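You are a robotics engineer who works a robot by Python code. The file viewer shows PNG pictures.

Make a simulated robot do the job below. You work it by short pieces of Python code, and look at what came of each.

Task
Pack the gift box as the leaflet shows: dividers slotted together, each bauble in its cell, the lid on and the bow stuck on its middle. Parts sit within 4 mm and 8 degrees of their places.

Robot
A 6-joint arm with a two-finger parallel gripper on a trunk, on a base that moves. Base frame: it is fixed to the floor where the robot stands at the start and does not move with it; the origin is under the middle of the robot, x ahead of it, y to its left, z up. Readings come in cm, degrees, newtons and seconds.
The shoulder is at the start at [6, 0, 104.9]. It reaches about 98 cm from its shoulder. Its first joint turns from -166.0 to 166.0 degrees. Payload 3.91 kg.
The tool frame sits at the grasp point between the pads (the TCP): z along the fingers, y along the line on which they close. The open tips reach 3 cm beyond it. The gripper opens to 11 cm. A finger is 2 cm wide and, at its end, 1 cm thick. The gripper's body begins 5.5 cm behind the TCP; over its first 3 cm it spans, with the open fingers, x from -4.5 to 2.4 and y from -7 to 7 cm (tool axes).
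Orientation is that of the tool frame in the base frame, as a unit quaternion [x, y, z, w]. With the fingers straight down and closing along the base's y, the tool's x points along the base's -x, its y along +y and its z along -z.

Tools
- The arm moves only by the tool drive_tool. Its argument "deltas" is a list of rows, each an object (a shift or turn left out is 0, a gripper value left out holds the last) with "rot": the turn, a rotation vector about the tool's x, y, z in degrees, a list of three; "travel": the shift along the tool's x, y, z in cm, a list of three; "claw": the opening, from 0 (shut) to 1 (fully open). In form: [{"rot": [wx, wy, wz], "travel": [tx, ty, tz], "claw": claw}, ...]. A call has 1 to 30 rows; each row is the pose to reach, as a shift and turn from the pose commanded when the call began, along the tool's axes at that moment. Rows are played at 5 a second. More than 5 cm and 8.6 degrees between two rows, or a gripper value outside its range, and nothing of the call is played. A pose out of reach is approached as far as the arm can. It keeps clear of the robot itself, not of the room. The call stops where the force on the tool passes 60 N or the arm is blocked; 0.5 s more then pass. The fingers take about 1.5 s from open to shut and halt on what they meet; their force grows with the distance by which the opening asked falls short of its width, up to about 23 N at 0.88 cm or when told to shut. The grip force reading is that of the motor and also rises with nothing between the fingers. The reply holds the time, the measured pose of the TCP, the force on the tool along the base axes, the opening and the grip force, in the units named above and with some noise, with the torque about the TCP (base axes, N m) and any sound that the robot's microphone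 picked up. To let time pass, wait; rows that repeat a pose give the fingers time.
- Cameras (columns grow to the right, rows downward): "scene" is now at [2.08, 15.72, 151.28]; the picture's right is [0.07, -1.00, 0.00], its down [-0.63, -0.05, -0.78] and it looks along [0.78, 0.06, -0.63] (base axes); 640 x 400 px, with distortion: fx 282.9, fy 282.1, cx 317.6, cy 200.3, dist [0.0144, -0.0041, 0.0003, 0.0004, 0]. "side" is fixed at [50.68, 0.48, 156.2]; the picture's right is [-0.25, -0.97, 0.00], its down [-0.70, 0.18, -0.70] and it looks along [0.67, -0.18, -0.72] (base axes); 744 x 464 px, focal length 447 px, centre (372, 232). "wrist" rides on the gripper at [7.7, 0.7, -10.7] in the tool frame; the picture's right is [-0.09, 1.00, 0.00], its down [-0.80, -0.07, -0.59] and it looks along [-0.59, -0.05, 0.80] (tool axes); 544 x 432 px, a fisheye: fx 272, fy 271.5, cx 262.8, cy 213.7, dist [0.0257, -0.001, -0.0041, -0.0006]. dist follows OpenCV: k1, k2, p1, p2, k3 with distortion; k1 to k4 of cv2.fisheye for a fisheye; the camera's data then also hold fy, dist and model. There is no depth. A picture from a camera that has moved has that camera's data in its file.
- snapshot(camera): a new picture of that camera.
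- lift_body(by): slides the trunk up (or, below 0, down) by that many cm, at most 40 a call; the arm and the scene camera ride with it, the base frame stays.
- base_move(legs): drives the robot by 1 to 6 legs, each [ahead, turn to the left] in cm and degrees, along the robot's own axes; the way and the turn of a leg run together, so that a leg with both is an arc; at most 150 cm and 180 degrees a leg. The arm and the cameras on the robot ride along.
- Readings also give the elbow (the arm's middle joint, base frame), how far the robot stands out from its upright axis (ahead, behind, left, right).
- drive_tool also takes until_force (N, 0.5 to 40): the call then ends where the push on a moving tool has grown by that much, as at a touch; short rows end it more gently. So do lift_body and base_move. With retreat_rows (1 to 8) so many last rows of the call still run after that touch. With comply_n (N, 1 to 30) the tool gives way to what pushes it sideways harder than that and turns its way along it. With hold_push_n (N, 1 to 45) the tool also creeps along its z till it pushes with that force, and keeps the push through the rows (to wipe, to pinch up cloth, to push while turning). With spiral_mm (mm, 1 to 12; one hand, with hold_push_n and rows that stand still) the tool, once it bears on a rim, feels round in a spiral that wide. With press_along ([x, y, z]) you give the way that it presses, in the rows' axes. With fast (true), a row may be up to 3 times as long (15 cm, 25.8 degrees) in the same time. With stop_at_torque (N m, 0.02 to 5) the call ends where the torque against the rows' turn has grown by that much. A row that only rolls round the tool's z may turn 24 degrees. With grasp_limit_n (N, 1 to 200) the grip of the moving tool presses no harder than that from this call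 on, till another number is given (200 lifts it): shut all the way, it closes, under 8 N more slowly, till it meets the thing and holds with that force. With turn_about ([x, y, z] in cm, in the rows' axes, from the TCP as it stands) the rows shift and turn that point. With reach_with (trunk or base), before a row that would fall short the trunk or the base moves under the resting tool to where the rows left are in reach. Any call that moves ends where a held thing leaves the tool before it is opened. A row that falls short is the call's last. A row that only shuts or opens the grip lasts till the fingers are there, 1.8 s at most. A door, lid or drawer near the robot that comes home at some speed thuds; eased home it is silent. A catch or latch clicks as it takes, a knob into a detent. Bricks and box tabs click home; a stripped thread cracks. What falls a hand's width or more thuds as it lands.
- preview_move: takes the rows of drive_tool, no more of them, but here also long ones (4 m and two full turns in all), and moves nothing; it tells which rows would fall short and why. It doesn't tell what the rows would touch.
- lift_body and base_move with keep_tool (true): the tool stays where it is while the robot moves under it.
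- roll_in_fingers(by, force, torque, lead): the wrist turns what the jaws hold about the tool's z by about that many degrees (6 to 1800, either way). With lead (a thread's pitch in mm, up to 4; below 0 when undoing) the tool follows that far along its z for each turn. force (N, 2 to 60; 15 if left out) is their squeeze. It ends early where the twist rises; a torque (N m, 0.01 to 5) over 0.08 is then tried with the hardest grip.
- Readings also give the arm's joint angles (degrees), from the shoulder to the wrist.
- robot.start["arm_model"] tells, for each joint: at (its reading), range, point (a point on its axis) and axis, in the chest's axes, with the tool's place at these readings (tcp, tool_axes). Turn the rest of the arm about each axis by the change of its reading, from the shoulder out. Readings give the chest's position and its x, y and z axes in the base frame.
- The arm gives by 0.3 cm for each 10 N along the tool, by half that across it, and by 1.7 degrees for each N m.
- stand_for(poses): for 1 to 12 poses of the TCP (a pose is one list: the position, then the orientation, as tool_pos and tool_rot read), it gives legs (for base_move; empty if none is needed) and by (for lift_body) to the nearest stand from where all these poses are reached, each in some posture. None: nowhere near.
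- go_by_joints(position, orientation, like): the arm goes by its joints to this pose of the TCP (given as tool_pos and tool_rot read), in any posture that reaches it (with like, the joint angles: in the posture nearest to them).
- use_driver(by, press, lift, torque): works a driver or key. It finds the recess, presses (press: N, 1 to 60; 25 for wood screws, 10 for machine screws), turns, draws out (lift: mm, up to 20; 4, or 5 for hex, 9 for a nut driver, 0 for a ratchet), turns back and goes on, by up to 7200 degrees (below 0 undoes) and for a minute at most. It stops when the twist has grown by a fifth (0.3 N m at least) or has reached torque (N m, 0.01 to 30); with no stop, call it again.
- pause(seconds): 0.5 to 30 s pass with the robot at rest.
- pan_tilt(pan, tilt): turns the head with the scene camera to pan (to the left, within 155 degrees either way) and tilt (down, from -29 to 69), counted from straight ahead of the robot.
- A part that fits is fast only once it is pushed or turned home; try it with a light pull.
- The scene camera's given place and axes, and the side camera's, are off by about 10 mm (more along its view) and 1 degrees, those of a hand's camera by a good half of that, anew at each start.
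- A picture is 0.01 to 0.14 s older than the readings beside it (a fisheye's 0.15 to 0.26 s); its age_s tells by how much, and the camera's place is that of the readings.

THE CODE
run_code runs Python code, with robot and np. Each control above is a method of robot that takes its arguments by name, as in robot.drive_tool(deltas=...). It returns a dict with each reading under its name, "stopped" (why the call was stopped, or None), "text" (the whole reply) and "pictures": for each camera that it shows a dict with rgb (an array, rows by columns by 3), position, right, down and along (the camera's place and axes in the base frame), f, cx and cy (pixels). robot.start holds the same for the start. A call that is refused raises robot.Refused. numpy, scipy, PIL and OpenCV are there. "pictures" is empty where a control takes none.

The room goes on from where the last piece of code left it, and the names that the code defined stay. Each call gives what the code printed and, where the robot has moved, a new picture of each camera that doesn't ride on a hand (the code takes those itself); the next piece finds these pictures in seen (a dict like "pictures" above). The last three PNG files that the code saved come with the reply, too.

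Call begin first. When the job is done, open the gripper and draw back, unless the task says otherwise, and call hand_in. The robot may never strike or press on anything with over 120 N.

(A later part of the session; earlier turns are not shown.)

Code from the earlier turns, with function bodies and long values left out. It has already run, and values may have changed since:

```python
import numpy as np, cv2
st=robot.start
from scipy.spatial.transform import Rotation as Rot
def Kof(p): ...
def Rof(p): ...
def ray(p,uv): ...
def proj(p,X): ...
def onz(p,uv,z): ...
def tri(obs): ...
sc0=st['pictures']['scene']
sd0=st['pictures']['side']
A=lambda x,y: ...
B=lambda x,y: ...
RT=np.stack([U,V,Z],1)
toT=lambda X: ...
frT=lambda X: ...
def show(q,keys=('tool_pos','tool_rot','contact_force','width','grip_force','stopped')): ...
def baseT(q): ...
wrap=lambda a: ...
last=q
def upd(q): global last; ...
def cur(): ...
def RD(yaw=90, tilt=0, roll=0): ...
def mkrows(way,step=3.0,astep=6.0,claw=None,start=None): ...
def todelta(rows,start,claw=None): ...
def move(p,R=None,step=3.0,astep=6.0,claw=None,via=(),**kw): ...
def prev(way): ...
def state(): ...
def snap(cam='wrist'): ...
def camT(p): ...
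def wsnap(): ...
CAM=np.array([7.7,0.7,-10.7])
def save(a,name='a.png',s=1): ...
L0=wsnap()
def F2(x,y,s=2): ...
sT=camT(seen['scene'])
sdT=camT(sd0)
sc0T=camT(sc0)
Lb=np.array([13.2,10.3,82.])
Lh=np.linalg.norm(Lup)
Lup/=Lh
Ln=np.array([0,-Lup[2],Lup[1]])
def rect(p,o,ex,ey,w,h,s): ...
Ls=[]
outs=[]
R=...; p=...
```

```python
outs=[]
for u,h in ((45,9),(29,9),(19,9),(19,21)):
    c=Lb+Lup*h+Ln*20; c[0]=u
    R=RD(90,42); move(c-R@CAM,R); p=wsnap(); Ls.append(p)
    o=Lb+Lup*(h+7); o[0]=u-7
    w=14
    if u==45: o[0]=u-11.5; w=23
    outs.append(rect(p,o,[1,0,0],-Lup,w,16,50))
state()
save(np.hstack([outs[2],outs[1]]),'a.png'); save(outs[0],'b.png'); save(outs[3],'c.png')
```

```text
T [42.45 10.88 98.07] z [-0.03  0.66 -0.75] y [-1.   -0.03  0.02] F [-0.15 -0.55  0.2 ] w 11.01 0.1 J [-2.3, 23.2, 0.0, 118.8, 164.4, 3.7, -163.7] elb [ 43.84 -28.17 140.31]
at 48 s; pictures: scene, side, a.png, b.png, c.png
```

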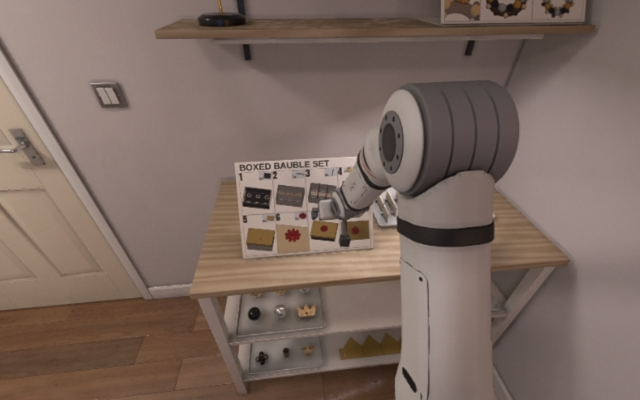

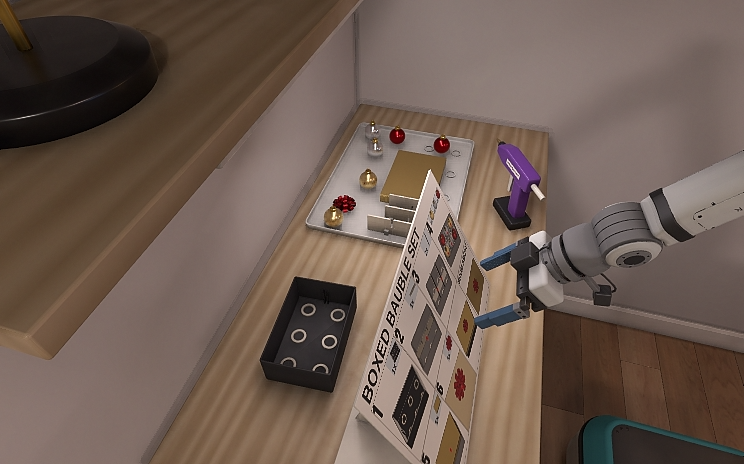

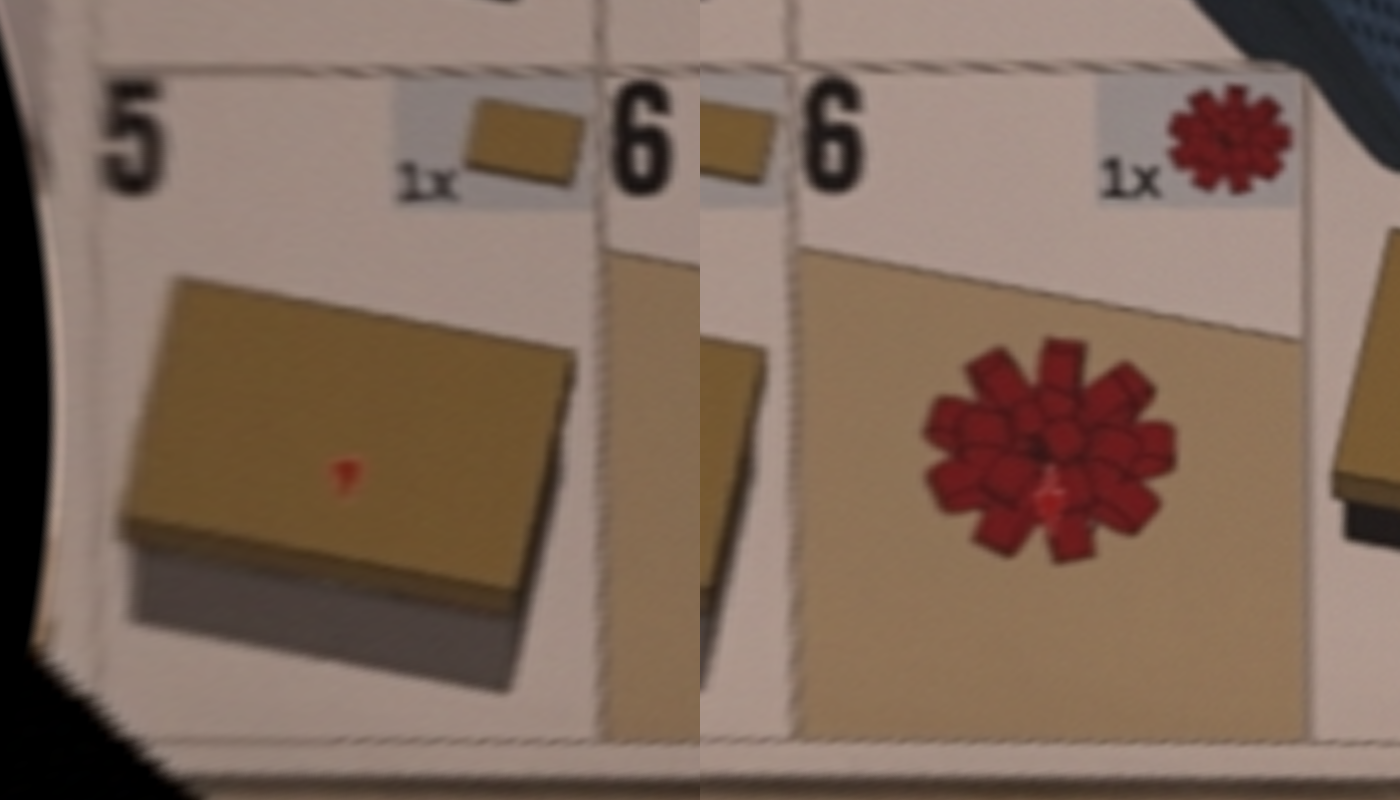

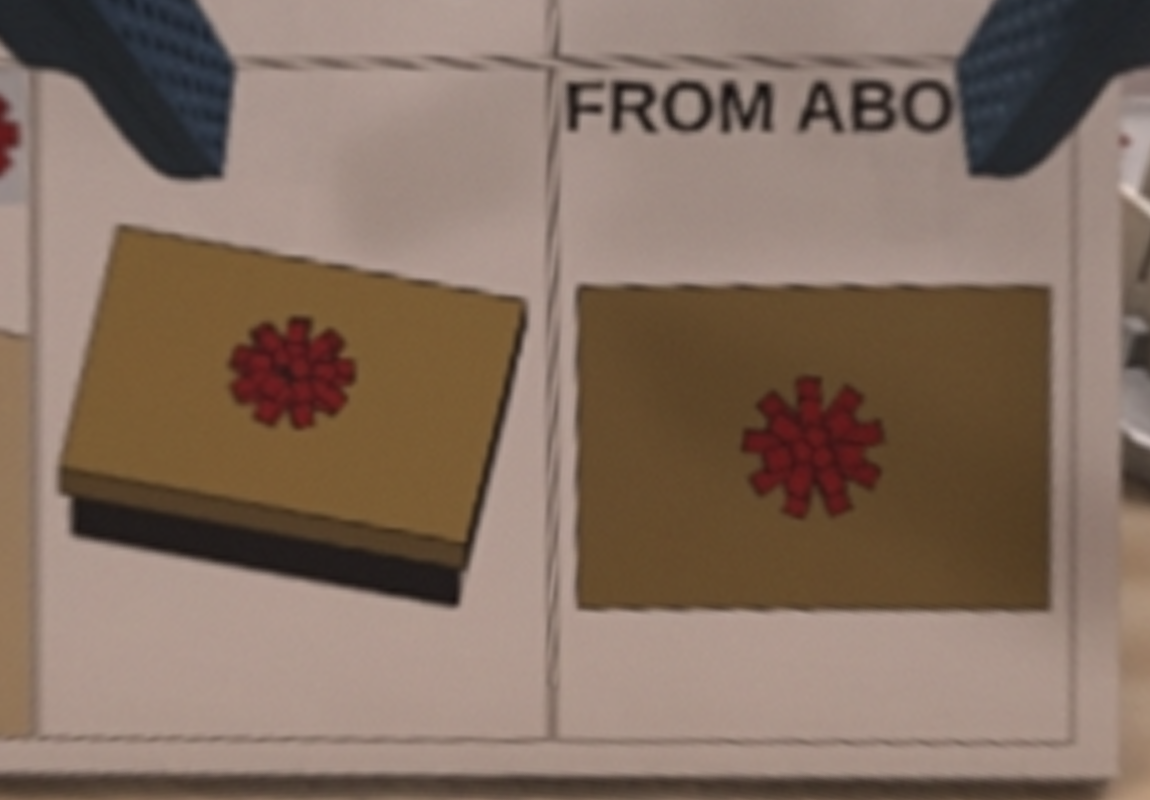

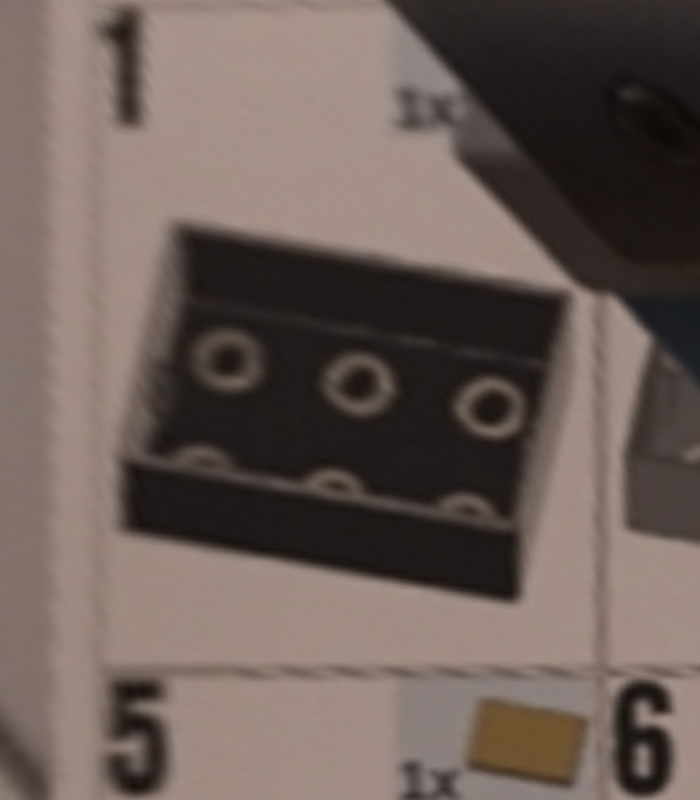

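```python
print(last['text'])
q=upd(robot.base_move(legs=[[-15,0]])); state()
def quatB(R): return [float(x) for x in Rot.from_matrix(RT@R).as_quat()]
def gj(p,R,like=None):
    kw={} if like is None else {'like':list(map(float,like))}
    q=upd(robot.go_by_joints(position=[float(x) for x in frT(p)],orientation=quatB(R),**kw))
    if q['stopped']: print('STOP',q['stopped'])
    return q
q=gj([48,-12,108],RD(90,10),like=[5,15,0,110,0,45,0]); print(q['text']); state()
```

```text
clock: 47.6
tool_pos: [87.8, -29.6, 98.07]
tool_rot: [-0.475, 0.805, 0.19, 0.299]
contact_force: [-0.4, -0.4, 0.2]
mean force: [0.33, -0.01, -0.12]
ft_torque: [0.01, 0.03, 0.05]
width: 11.01
grip_force: 0.1
joint angles: [-2.3, 23.2, 0.0, 118.8, 164.4, 3.7, -163.7]
elbow: [69.48, -64.11, 140.31]
trunk travel left (down, up): [-47.4, 13.6]
robot x, y, heading: [57.13, -86.29, 59.2]
stands out: [67.5, 26.0, 26.3, 26.3]
chest position: [56.99, -86.4, 104.97]
chest axes: [[0.5127, 0.8586, -0.0001], [-0.8586, 0.5127, -0.0001], [0.0, 0.0001, 1.0]]
head pan, tilt: [-5.1, 37.9]
T [42.23 -3.92 98.03] z [-0.03  0.66 -0.75] y [-1.   -0.03  0.02] F [-0.12 -0.19 -0.4 ] w 11.01 0.2 J [-2.3, 23.2, 0.0, 118.8, 164.4, 3.7, -163.7] elb [ 43.4  -43.14 140.43]
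clock: 53.6
tool_pos: [81.22, -52.25, 108.02]
tool_rot: [-0.497, 0.863, 0.045, 0.076]
contact_force: [-0.2, 0.2, 0.6]
ft_torque: [-0.01, 0.0, 0.0]
width: 11.01
grip_force: 0.1
joint angles: [4.1, 13.6, 0.0, 105.5, 1.2, 50.8, -5.5]
elbow: [59.69, -83.45, 142.95]
trunk travel left (down, up): [-47.4, 13.6]
robot x, y, heading: [49.64, -99.15, 59.5]
stands out: [60.2, 26.0, 26.3, 26.3]
chest position: [49.33, -99.28, 104.91]
chest axes: [[0.5123, 0.8588, -0.0001], [-0.8588, 0.5123, 0.0001], [0.0001, 0.0001, 1.0]]
head pan, tilt: [-5.1, 37.9]
T [ 48.07 -12.02 108.02] z [-0.    0.18 -0.98] y [-1.  0.  0.] F [-0.27  0.07  0.6 ] w 11.01 0.1 J [4.1, 13.6, 0.0, 105.5, 1.2, 50.8, -5.5] elb [ 45.03 -49.81 142.95]
at 54 s; pictures: scene, side
```

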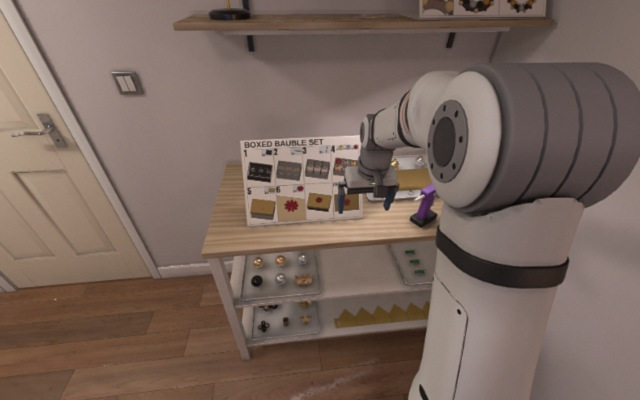

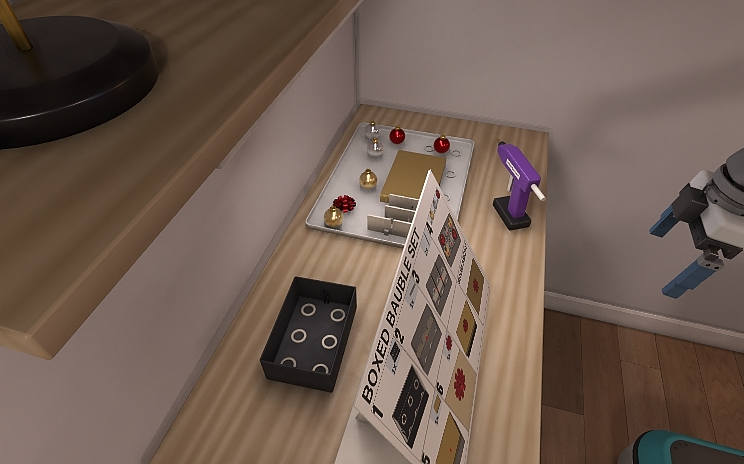

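```python
_move=move
def move(p,R=None,**kw):
    q=_move(p,R,**kw); pc,Rc=cur(); e=np.linalg.norm(pc-np.array(p))
    if e>0.3 and not q['stopped']: print('SHORT by',round(e,2),pc,last['joint angles'])
    return q
upd(robot.lift_body(by=13))
move([46,-22,113],RD(90,0)); state()
q=upd(robot.base_move(legs=[[0,-55],[44,0],[0,55.5]])); print(baseT(q))
upd(robot.pan_tilt(pan=-10,tilt=50)); state(); print(last['text'])
```

```text
T [ 45.89 -21.97 113.12] z [ 0. -0. -1.] y [-1. -0. -0.] F [ 0.23 -0.79  0.3 ] w 11.01 0.1 J [1.9, 11.0, 0.0, 122.9, -0.4, 46.0, -2.4] elb [ 44.61 -51.21 156.5 ]
[ 73.61 -48.1   33.5 ]
T [113.38 -23.5  113.05] z [ 0. -0. -1.] y [-0.56  0.83 -0.  ] F [-0.27 -0.73  0.2 ] w 11.01 0.0 J [2.0, 11.1, 0.0, 122.7, -0.2, 46.3, -2.6] elb [ 88.06 -38.59 156.44]
clock: 68.9
tool_pos: [132.04, -94.84, 113.05]
tool_rot: [-0.038, 0.999, -0.002, 0.0]
contact_force: [-0.6, -0.5, 0.2]
ft_torque: [-0.01, -0.05, 0.02]
width: 11.01
grip_force: 0.0
joint angles: [2.0, 11.1, 0.0, 122.7, -0.2, 46.3, -2.6]
elbow: [102.57, -95.25, 156.44]
trunk travel left (down, up): [-60.4, 0.6]
robot x, y, heading: [85.31, -96.26, 3.5]
stands out: [51.5, 26.0, 26.3, 26.3]
chest position: [85.13, -96.01, 117.89]
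chest axes: [[0.9981, 0.0616, -0.0001], [-0.0616, 0.9981, 0.0], [0.0001, 0.0, 1.0]]
head pan, tilt: [-10.0, 50.0]
stops so far: 1
at 69 s; pictures: scene, side
```

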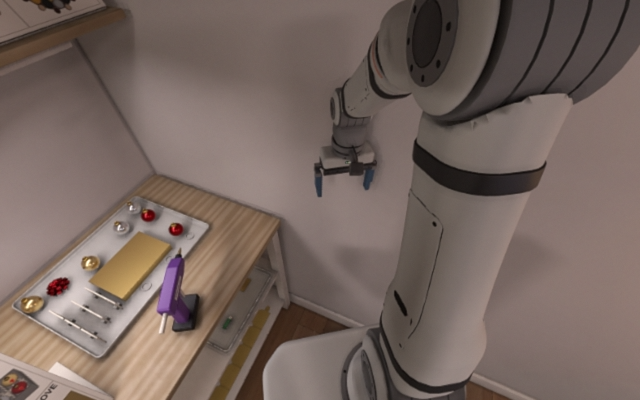

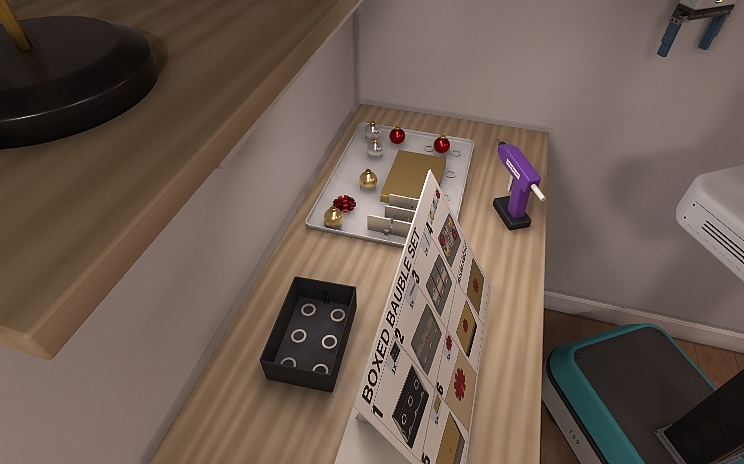

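```python
print(q['stopped']); print(q['text'])
```

```text
stopped in leg 2: the robot was blocked (the scanner: something stands in an arm's way); the commanded pose is now the measured one
clock: 67.8
tool_pos: [132.04, -94.84, 113.04]
tool_rot: [-0.038, 0.999, -0.002, 0.0]
contact_force: [0.3, -0.3, 1.4]
ft_torque: [-0.01, 0.0, -0.03]
width: 11.01
grip_force: 0.0
joint angles: [2.0, 11.1, 0.0, 122.7, -0.2, 46.3, -2.6]
elbow: [102.57, -95.25, 156.44]
trunk travel left (down, up): [-60.4, 0.6]
robot x, y, heading: [85.3, -96.26, 3.5]
stands out: [51.5, 26.0, 26.3, 26.3]
chest position: [85.13, -96.01, 117.89]
chest axes: [[0.9981, 0.0616, -0.0001], [-0.0616, 0.9981, 0.0], [0.0001, 0.0, 1.0]]
head pan, tilt: [-5.1, 37.9]
stops so far: 1
stopped in leg 2: the robot was blocked (the scanner: something stands in an arm's way); the commanded pose is now the measured one
at 69 s; pictures: none, as the robot has not moved
```

```python
def bm(legs,**kw):
    q=upd(robot.base_move(legs=[[float(a),float(b)] for a,b in legs],**kw))
    print('base',baseT(q),q['stopped'] or ''); return q
bm([[0,56.5]]); 
bm([[15,0]]); state()
upd(robot.pan_tilt(pan=-20,tilt=50));
```

```text
base [ 75.57 -47.77  91.2 ] 
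base [ 74.83 -32.77  91.7 ] 
T [ 75.1   14.06 112.97] z [ 0. -0. -1.] y [-1.   -0.04 -0.  ] F [0.08 0.86 0.5 ] w 11.01 0.1 J [2.0, 11.1, 0.0, 122.8, -0.1, 46.2, -2.6] elb [ 74.8  -15.45 156.35]
at 76 s; pictures: scene, side
```

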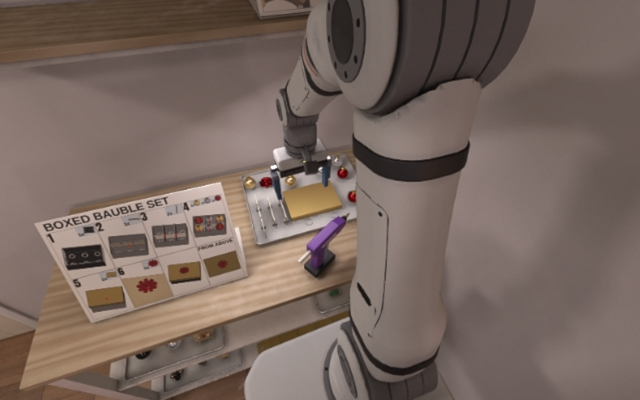

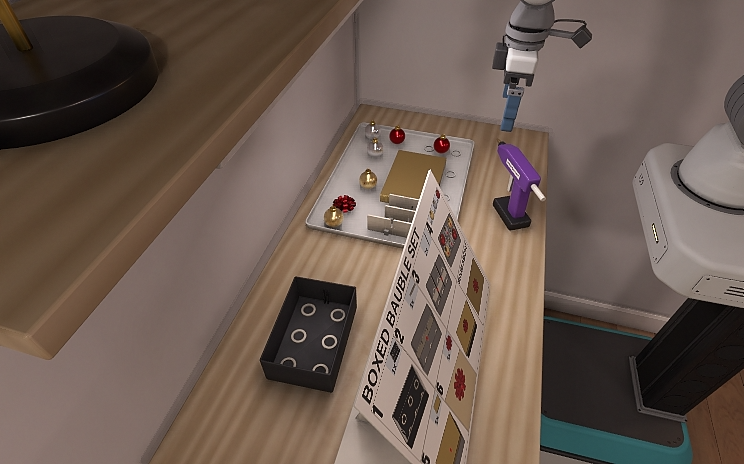

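```python
S=[]
move([75,28,107],RD(90,0))
for p in ([72,36,100],[86,36,100],[100,34,100]):
    move(p,RD(90,0)); S.append(wsnap()); state()
for s,n in zip(S,'abc'): save(s['rgb'][::-1,::-1].copy(),n+'.png',2)
```

```text
SHORT by 0.5 [ 75.08  27.94 107.49] [2.1, 32.3, 0.0, 99.3, 0.3, 48.5, -0.9]
SHORT by 0.45 [72.11 35.9  99.57] [-1.0, 48.5, 0.0, 82.6, -0.3, 49.1, 2.5]
T [72.12 35.94 99.57] z [ 0. -0. -1.] y [-1. -0. -0.] F [-0.15  0.26  0.  ] w 11.01 0.0 J [-1.0, 48.5, 0.0, 82.7, -0.3, 48.9, 2.5] elb [ 73.25   5.53 141.7 ]
T [85.83 36.14 99.9 ] z [ 0.    0.01 -1.  ] y [-1.  0. -0.] F [-0.6  -1.16 -0.4 ] w 11.01 0.0 J [11.5, 49.2, 0.0, 80.4, -0.2, 49.9, -9.5] elb [ 80.39   5.44 141.04]
SHORT by 0.38 [100.28  34.18 100.2 ] [24.3, 52.3, 0.0, 73.8, 0.2, 54.2, -22.9]
T [100.24  34.18 100.22] z [-0. -0. -1.] y [-1. -0.  0.] F [-0.08 -0.86  0.1 ] w 11.01 0.0 J [24.3, 52.2, 0.0, 73.9, 0.0, 54.1, -22.7] elb [ 87.99   4.43 139.12]
at 83 s; pictures: scene, side, a.png, b.png, c.png
```

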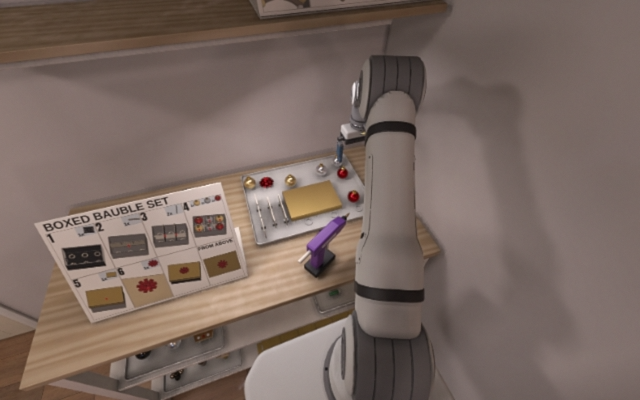

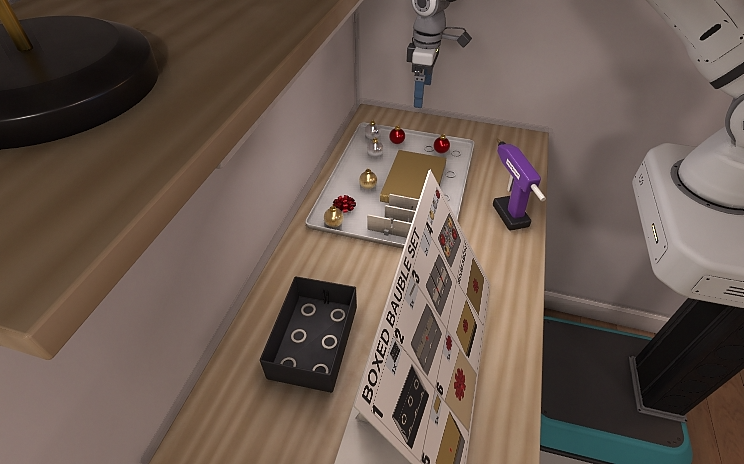

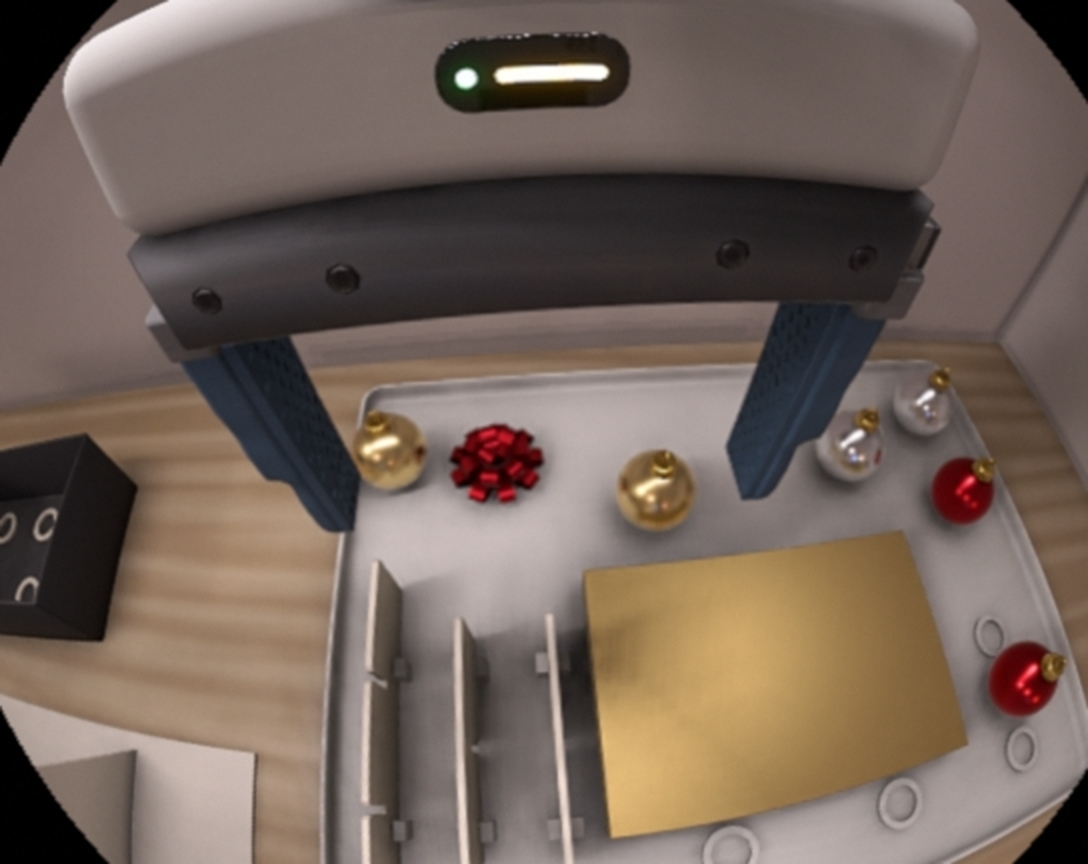

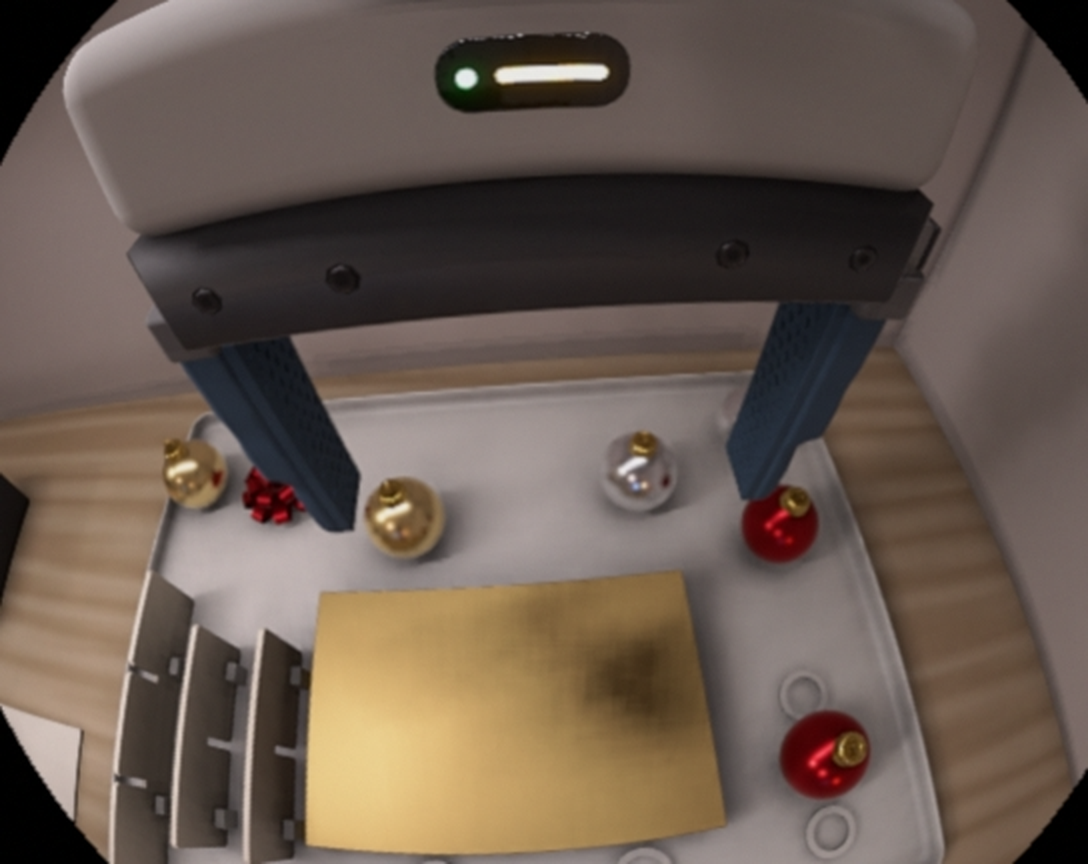

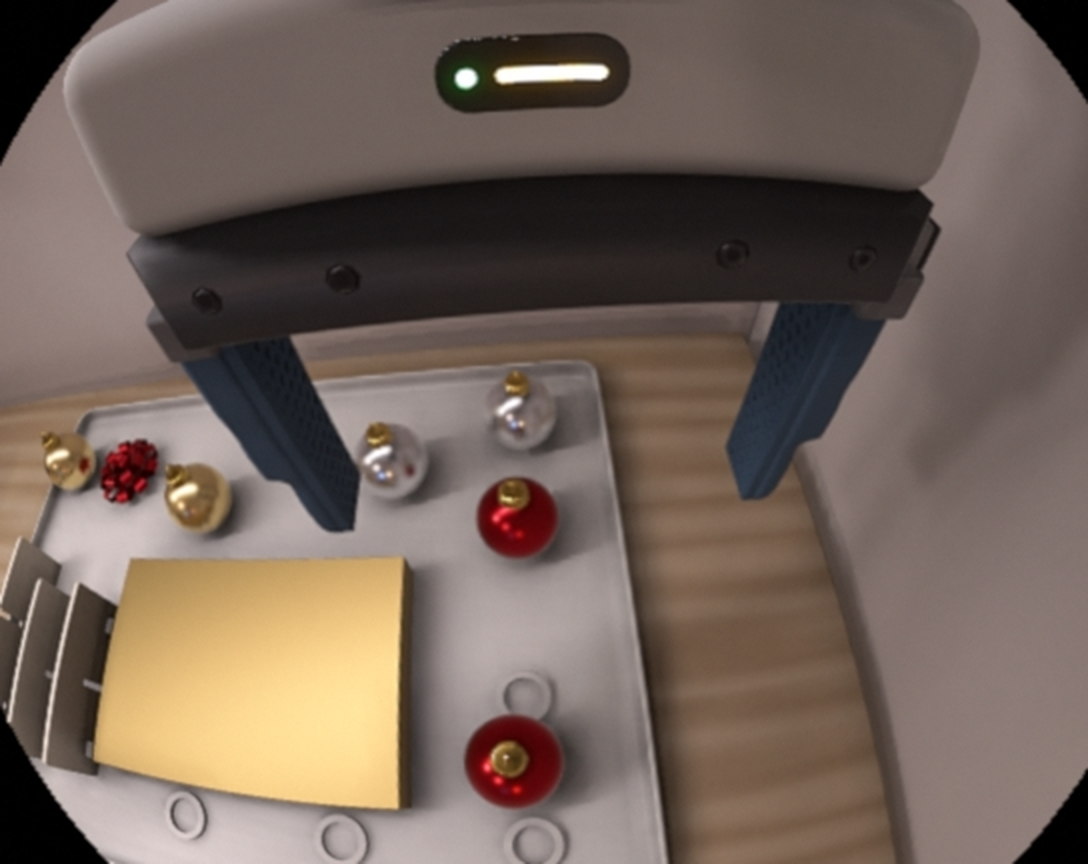

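```python
def T3(name,*pts,views=None):
    views=views or S
    obs=[(s,F2(*p)) for s,p in zip(views,pts) if p is not None]
    X,e=tri(obs); print(name,X,e); return X
l1=T3('lid bl',(584,571),(321,592),(131,559))
l2=T3('lid br',(904,531),(682,571),(404,557))
l3=T3('lid fr',(968,744),(725,826),(399,808))
l4=T3('lid fl',(611,838),(306,844),(95,761))
print(np.linalg.norm(l1-l2),np.linalg.norm(l3-l4),np.linalg.norm(l2-l3),np.linalg.norm(l1-l4))
T3('gold1',(389,452),(195,474),(70,461));T3('gold2',(656,490),(404,517),(198,498));T3('sil1',(850,448),(639,472),(390,461))
T3('sil2',(922,405),None,(520,412));T3('red1',(963,490),(780,524),(517,517));T3('red2',(1022,679),(825,754),(514,761))
T3('red2 cap',(1054,665),(851,748),(509,759))
T3('bow',(497,462),None,(129,470))
T3('ring',(989,636),(803,695),(527,697));T3('ring',(1022,748),(831,831),(535,844));T3('ring',(900,803),None,(341,840))
T3('long end',(377,561),(151,571),(22,538));T3('s1 end',(459,619),(196,626),(40,579));T3('s2 end',(550,615),(263,630),(79,584))
T3('long slot1',(371,677),(133,668));T3('long slot2',(367,810),(120,778))
```

```text
lid bl [73.63 38.35 84.79] [0.6, 0.6, 0.5]
lid br [92.35 38.12 85.1 ] [0.8, 1.1, 0.5]
lid fr [92.23 25.46 85.01] [0.8, 1.6, 0.9]
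lid fl [73.51 25.51 84.67] [0.7, 1.4, 0.7]
18.721518741506607 18.719404328448288 12.664827244267835 12.836378169334932
gold1 [63.01 46.56 84.61] [0.5, 0.4, 0.3]
gold2 [78.03 42.61 84.88] [1.0, 0.8, 0.6]
sil1 [91.1  44.34 84.96] [0.1, 0.3, 0.2]
sil2 [98.93 47.35 84.96] [0.2, 0.2]
red1 [98.41 40.07 85.17] [1.0, 1.1, 0.5]
red2 [97.57 27.62 85.02] [0.5, 0.8, 0.4]
red2 cap [97.57 27.61 87.72] [0.8, 1.2, 0.6]
bow [69.37 46.08 83.58] [0.5, 0.4]
ring [98.23 30.97 82.68] [0.7, 1.0, 0.5]
ring [98.08 23.51 83.  ] [0.5, 1.0, 0.5]
ring [88.68 23.57 82.93] [0.2, 0.2]
long end [63.67 38.62 86.83] [0.7, 0.9, 0.6]
s1 end [67.73 35.58 87.04] [0.3, 0.7, 0.4]
s2 end [71.74 35.54 86.95] [0.5, 1.0, 0.5]
long slot1 [63.79 33.02 86.92] [0.1, 0.1]
long slot2 [63.61 27.18 86.7 ] [0.1, 0.1]
at 83 s; pictures: none, as the robot has not moved
```

```python
for z in (15,25,35):
    print(z,[onz(sdT,uv,z)[:2] for uv in [(692,455),(690,425),(545,320),(545,425)]])
move([78,24,108],RD(90,0)); move([75,10,113],RD(90,0))
bm([[-14,0],[0,88.3],[25,0]])
upd(robot.pan_tilt(pan=-75,tilt=62)); 
print(last['stands out'])
save(snap('scene')['rgb'],'a.png',2)
```

```text
15 [array([ 63.44, -61.18]), array([ 72.84, -62.44]), array([100.28, -18.9 ]), array([ 60.92, -19.14])]
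25 [array([ 58.61, -55.54]), array([ 67.35, -56.72]), array([ 92.84, -16.26]), array([ 56.27, -16.48])]
35 [array([ 53.79, -49.91]), array([ 61.85, -51.  ]), array([ 85.4 , -13.62]), array([ 51.62, -13.83])]
SHORT by 0.31 [ 77.82  23.9  107.77] [4.9, 27.4, 0.0, 107.3, 0.0, 45.4, -3.3]
base [ 50.51 -45.83 180.4 ] 
[47.4, 26.0, 26.3, 26.3]
at 96 s; pictures: scene, side, a.png
```

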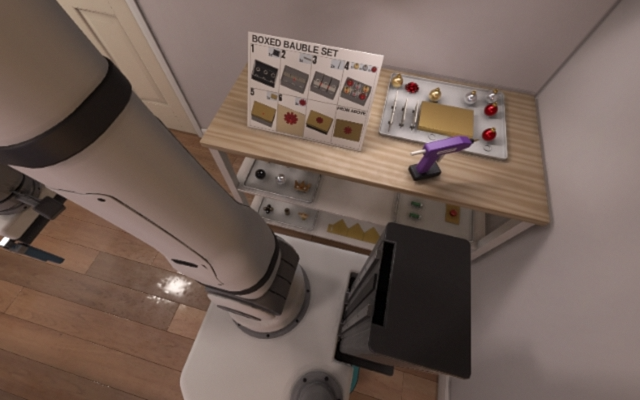

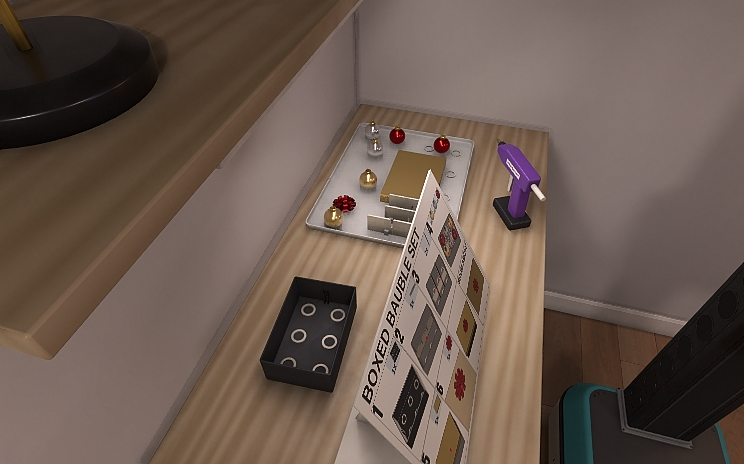

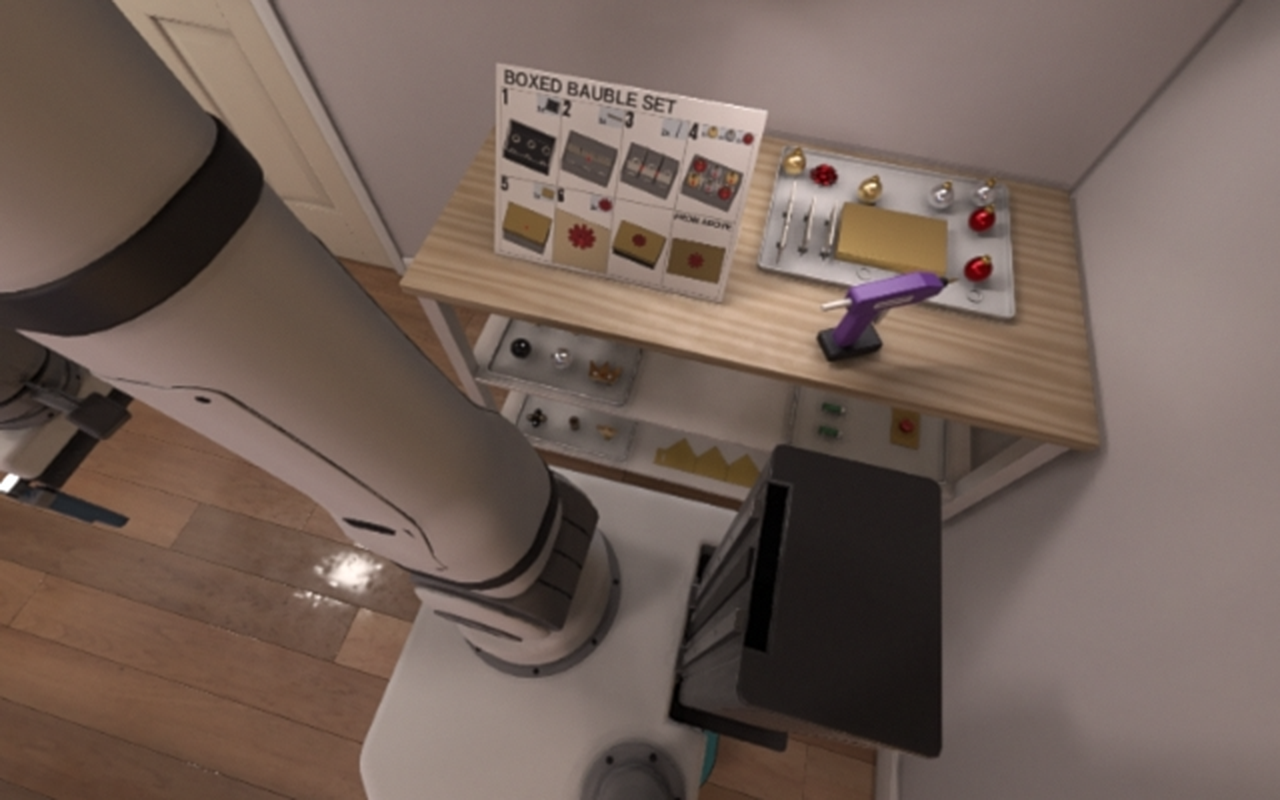

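```python
bm([[2,0],[0,-90.4]]); b=baseT(last)
bm([[-28.7-b[1],0]])
upd(robot.pan_tilt(pan=-15,tilt=40)); state()
AM=st['arm_model']
def chestT():
    return toT(last['chest position']), RT.T@np.array(last['chest axes']).T
def fk(J,chest=None):
    c,Rc=chest or chestT()
    R=np.eye(3);t=np.zeros(3);pts=[];Rs=[]
    for i in range(7):
        P=np.array(AM['point'][i]);a=np.array(AM['axis'][i])
        pts.append(R@P+t)
        Ri=Rot.from_rotvec(a*np.radians(J[i]-AM['at'][i])).as_matrix()
        t=R@(P-Ri@P)+t;R=R@Ri;Rs.append(R)
    tcp=R@np.array(AM['tcp'])+t; Rt=R@np.array(AM['tool_axes']).T
    return Rc@tcp+c,Rc@Rt,np.array(pts)@Rc.T+c
from scipy.optimize import least_squares
def ik(p,R,J0=None,chest=None):
    J0=np.array(J0 if J0 is not None else last['joint angles'],float); idx=[0,1,3,4,5,6]
    def f(x):
        J=J0.copy();J[idx]=x;t,Rt,_=fk(J,chest)
        return np.r_[t-p,Rot.from_matrix(Rt.T@R).as_rotvec()*30]
    s=least_squares(f,J0[idx]);J=J0.copy();J[idx]=s.x
    return J,np.linalg.norm(s.fun)
def segd(a,b,c,d):
    A_=np.linspace(a,b,30);B_=np.linspace(c,d,45)
    return np.min(np.linalg.norm(A_[:,None]-B_[None],axis=2))
def clear(p,R,chest=None,J0=None):
    J,e=ik(np.array(p,float),R,J0,chest);t,Rt,P=fk(J,chest)
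    lt=([13,25.6,108.3],[56,25.6,108.3])
    print(np.array(p),'J',J.round(0),'err',round(e,2),'leaf: fore',round(min(segd(P[3],P[4],*lt),segd(P[4],P[5],*lt)),1),'hand',round(segd(P[5],t,*lt),1),'elbow',P[3].round(0),'wrist',P[5].round(0))
print(fk(last['joint angles'])[0])
for p in ([36,42.5,88],[30,46,87],[30,39,87],[36,42.5,100],[63.7,30,88]): clear(p,RD(90))
```

```text
base [ 46.6  -45.66  90.9 ] 
base [ 46.55 -28.47  91.2 ] 
T [ 47.06  14.17 112.98] z [-0.    0.01 -1.  ] y [-1.    0.01  0.  ] F [ 0.5  -0.87  0.3 ] w 11.01 0.0 J [1.9, 5.9, 0.0, 129.3, 0.3, 44.4, -0.5] elb [ 46.56 -15.14 157.26]
[ 46.96  14.1  113.33]
[36.  42.5 88. ] J [-8. 64.  0. 72.  0. 44.  9.] err 0.0 leaf: fore 12.3 hand 16.9 elbow [ 41.  14. 132.] wrist [ 36.  43. 108.]
[30 46 87] J [-12.  71.   0.  57.   0.  52.  14.] err 0.0 leaf: fore 12.1 hand 20.4 elbow [ 37.  15. 127.] wrist [ 30.  46. 107.]
[30 39 87] J [-14.  62.   0.  78.   0.  40.  15.] err 0.0 leaf: fore 9.9 hand 13.4 elbow [ 37.  13. 133.] wrist [ 30.  39. 107.]
[ 36.   42.5 100. ] J [-8. 52.  0. 74.  0. 54.  9.] err 0.0 leaf: fore 19.9 hand 16.9 elbow [ 41.  11. 139.] wrist [ 36.  43. 120.]
[63.7 30.  88. ] J [ 19.  53.   0.  98.   0.  29. -18.] err 0.0 leaf: fore 8.4 hand 8.9 elbow [ 57.  10. 139.] wrist [ 64.  30. 108.]
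at 105 s; pictures: scene, side
```

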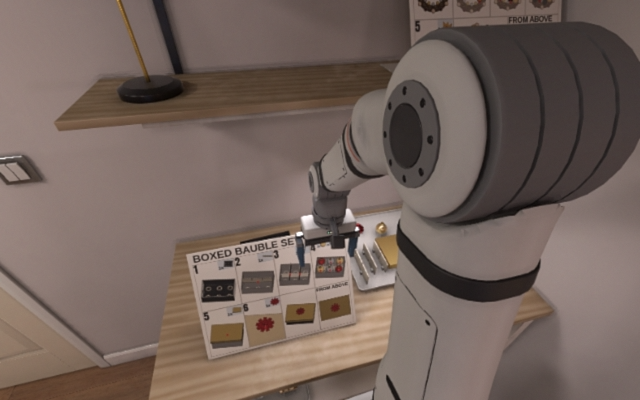

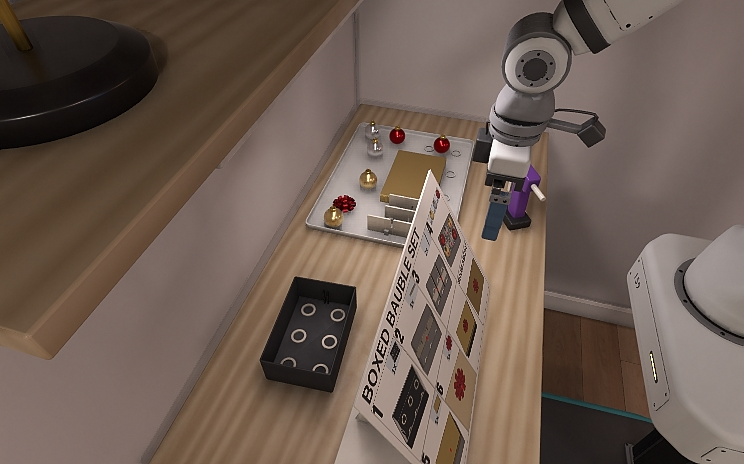

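```python
def err(p,R):
    pc,Rc=cur(); return np.linalg.norm(pc-p), np.degrees(np.linalg.norm(Rot.from_matrix(Rc.T@R).as_rotvec()))
def goto(p,R,tol=0.07,atol=0.25,**kw):
    p=np.array(p,float); q=_move(p,R,**kw)
    if q['stopped']: return q
    for i in range(3):
        e,a=err(p,R)
        if e<tol and a<atol: break
        if e>1.5 or a>4: print('SHORT',e,a,last['joint angles']); break
        q=_move(p,R)
        if q['stopped']: break
    return q
def fl(p): return p['rgb'][::-1,::-1].copy()
goto([70,14,112],RD(90)); goto([68,42,103],RD(90),via=[([70,30,107],RD(90))]); 
goto([36,44,99],RD(90)); state()
Bx=[wsnap()]; save(fl(Bx[0]),'a.png',2)
```

```text
T [35.82 43.98 98.99] z [ 0.  0. -1.] y [-1.  0. -0.] F [-0.46  0.2   0.9 ] w 11.01 0.0 J [-8.1, 55.1, 0.0, 69.9, -0.2, 55.0, 9.3] elb [ 41.    11.91 137.76]
at 118 s; pictures: scene, side, a.png
```

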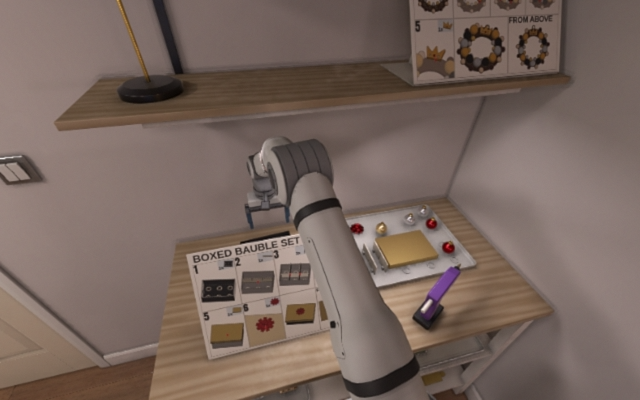

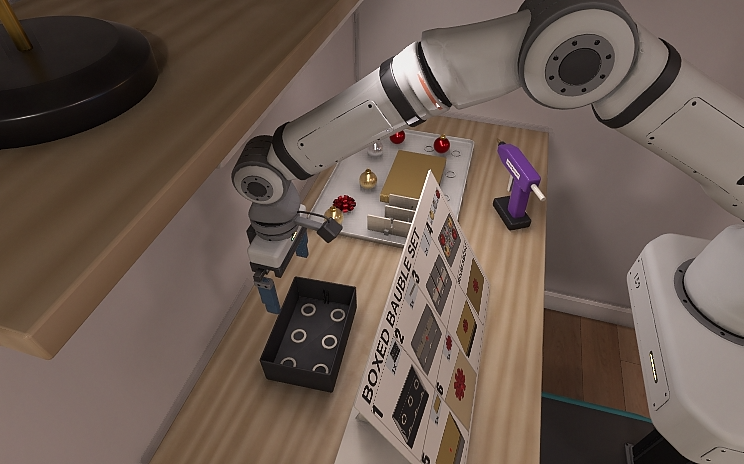

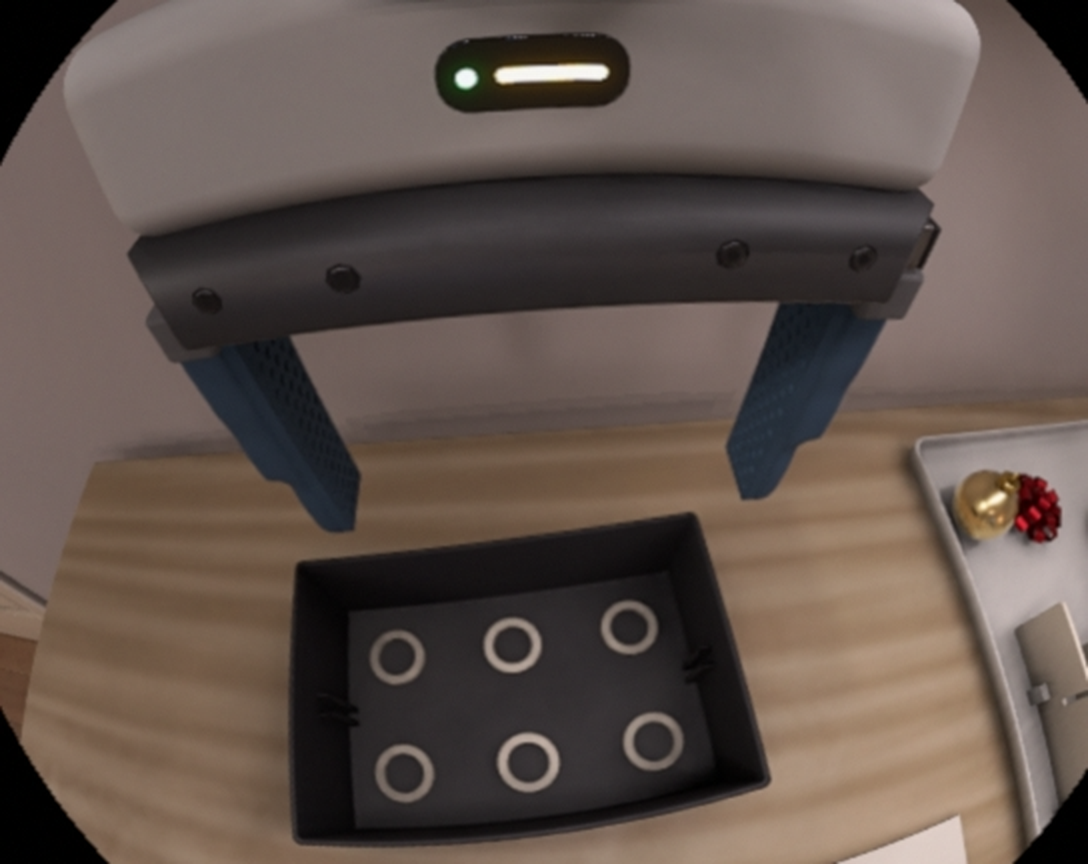

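```python
def wsnap(n=3):
    ps=[];Rs=[];cams=[]
    for i in range(n):
        upd(robot.pause(seconds=0.5)); a,b=cur(); ps.append(a);Rs.append(b)
    p=snap(); p['tool']=(np.mean(ps,0),Rot.from_matrix(np.array(Rs)).mean().as_matrix()); p['sd']=np.std(ps,0)
    p['w']=last['width']
    return p
Bx=[wsnap()]
for p,R in [([36,45,94],RD(90)),([36,42,97],RD(45)),([36,41,97],RD(0)),([38,41,94],RD(0)),([35,42,97],RD(135)),([35,41,97],RD(180)),([33,41,94],RD(180)),([36,42,97],RD(90,-18)),([36,43,97],RD(90,0,18)),([36,43,97],RD(90,0,-18)),([36,41,103],RD(90,-5))]:
    goto(p,R); Bx.append(wsnap()); print(Bx[-1]['tool'][0],Bx[-1]['sd'],last['joint angles'])
save(np.vstack([np.hstack([fl(b) for b in Bx[i:i+4]]) for i in (0,4,8)]),'a.png')
```

```text
[35.93 44.82 94.01] [0. 0. 0.] [-7.7, 60.7, 0.0, 67.0, 0.2, 52.2, 8.5]
[36.01 41.96 96.96] [0. 0. 0.] [-8.2, 54.1, 0.0, 75.8, -0.1, 50.0, 54.7]
[35.97 41.   96.97] [0. 0. 0.] [-8.3, 53.0, 0.0, 78.2, -0.3, 49.0, 99.8]
[38.   41.03 93.96] [0. 0. 0.] [-6.7, 55.4, 0.0, 79.0, -0.5, 45.3, 97.9]
[34.93 42.03 97.  ] [0. 0. 0.] [-9.1, 54.6, 0.0, 74.8, -0.2, 50.8, -34.6]
[35.16 40.77 96.92] [0. 0. 0.] [-9.1, 52.8, 0.0, 78.3, 0.0, 48.7, -79.8]
[32.93 41.08 94.23] [0. 0. 0.] [-10.8, 56.1, 0.0, 76.7, 0.6, 46.8, -78.5]
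[36.04 42.01 96.89] [0. 0. 0.] [-7.3, 64.8, 0.0, 54.9, 2.8, 78.3, 7.5]
[36.01 42.99 96.98] [0. 0. 0.] [-2.5, 55.4, 0.0, 74.8, 23.6, 51.1, -11.6]
[35.96 42.99 97.01] [0.   0.01 0.  ] [-13.3, 58.2, 0.0, 68.8, -20.4, 59.3, 26.0]
[ 35.91  40.88 103.07] [0. 0. 0.] [-8.1, 50.5, 0.0, 72.6, 1.2, 62.1, 8.8]
at 176 s; pictures: scene, side
```

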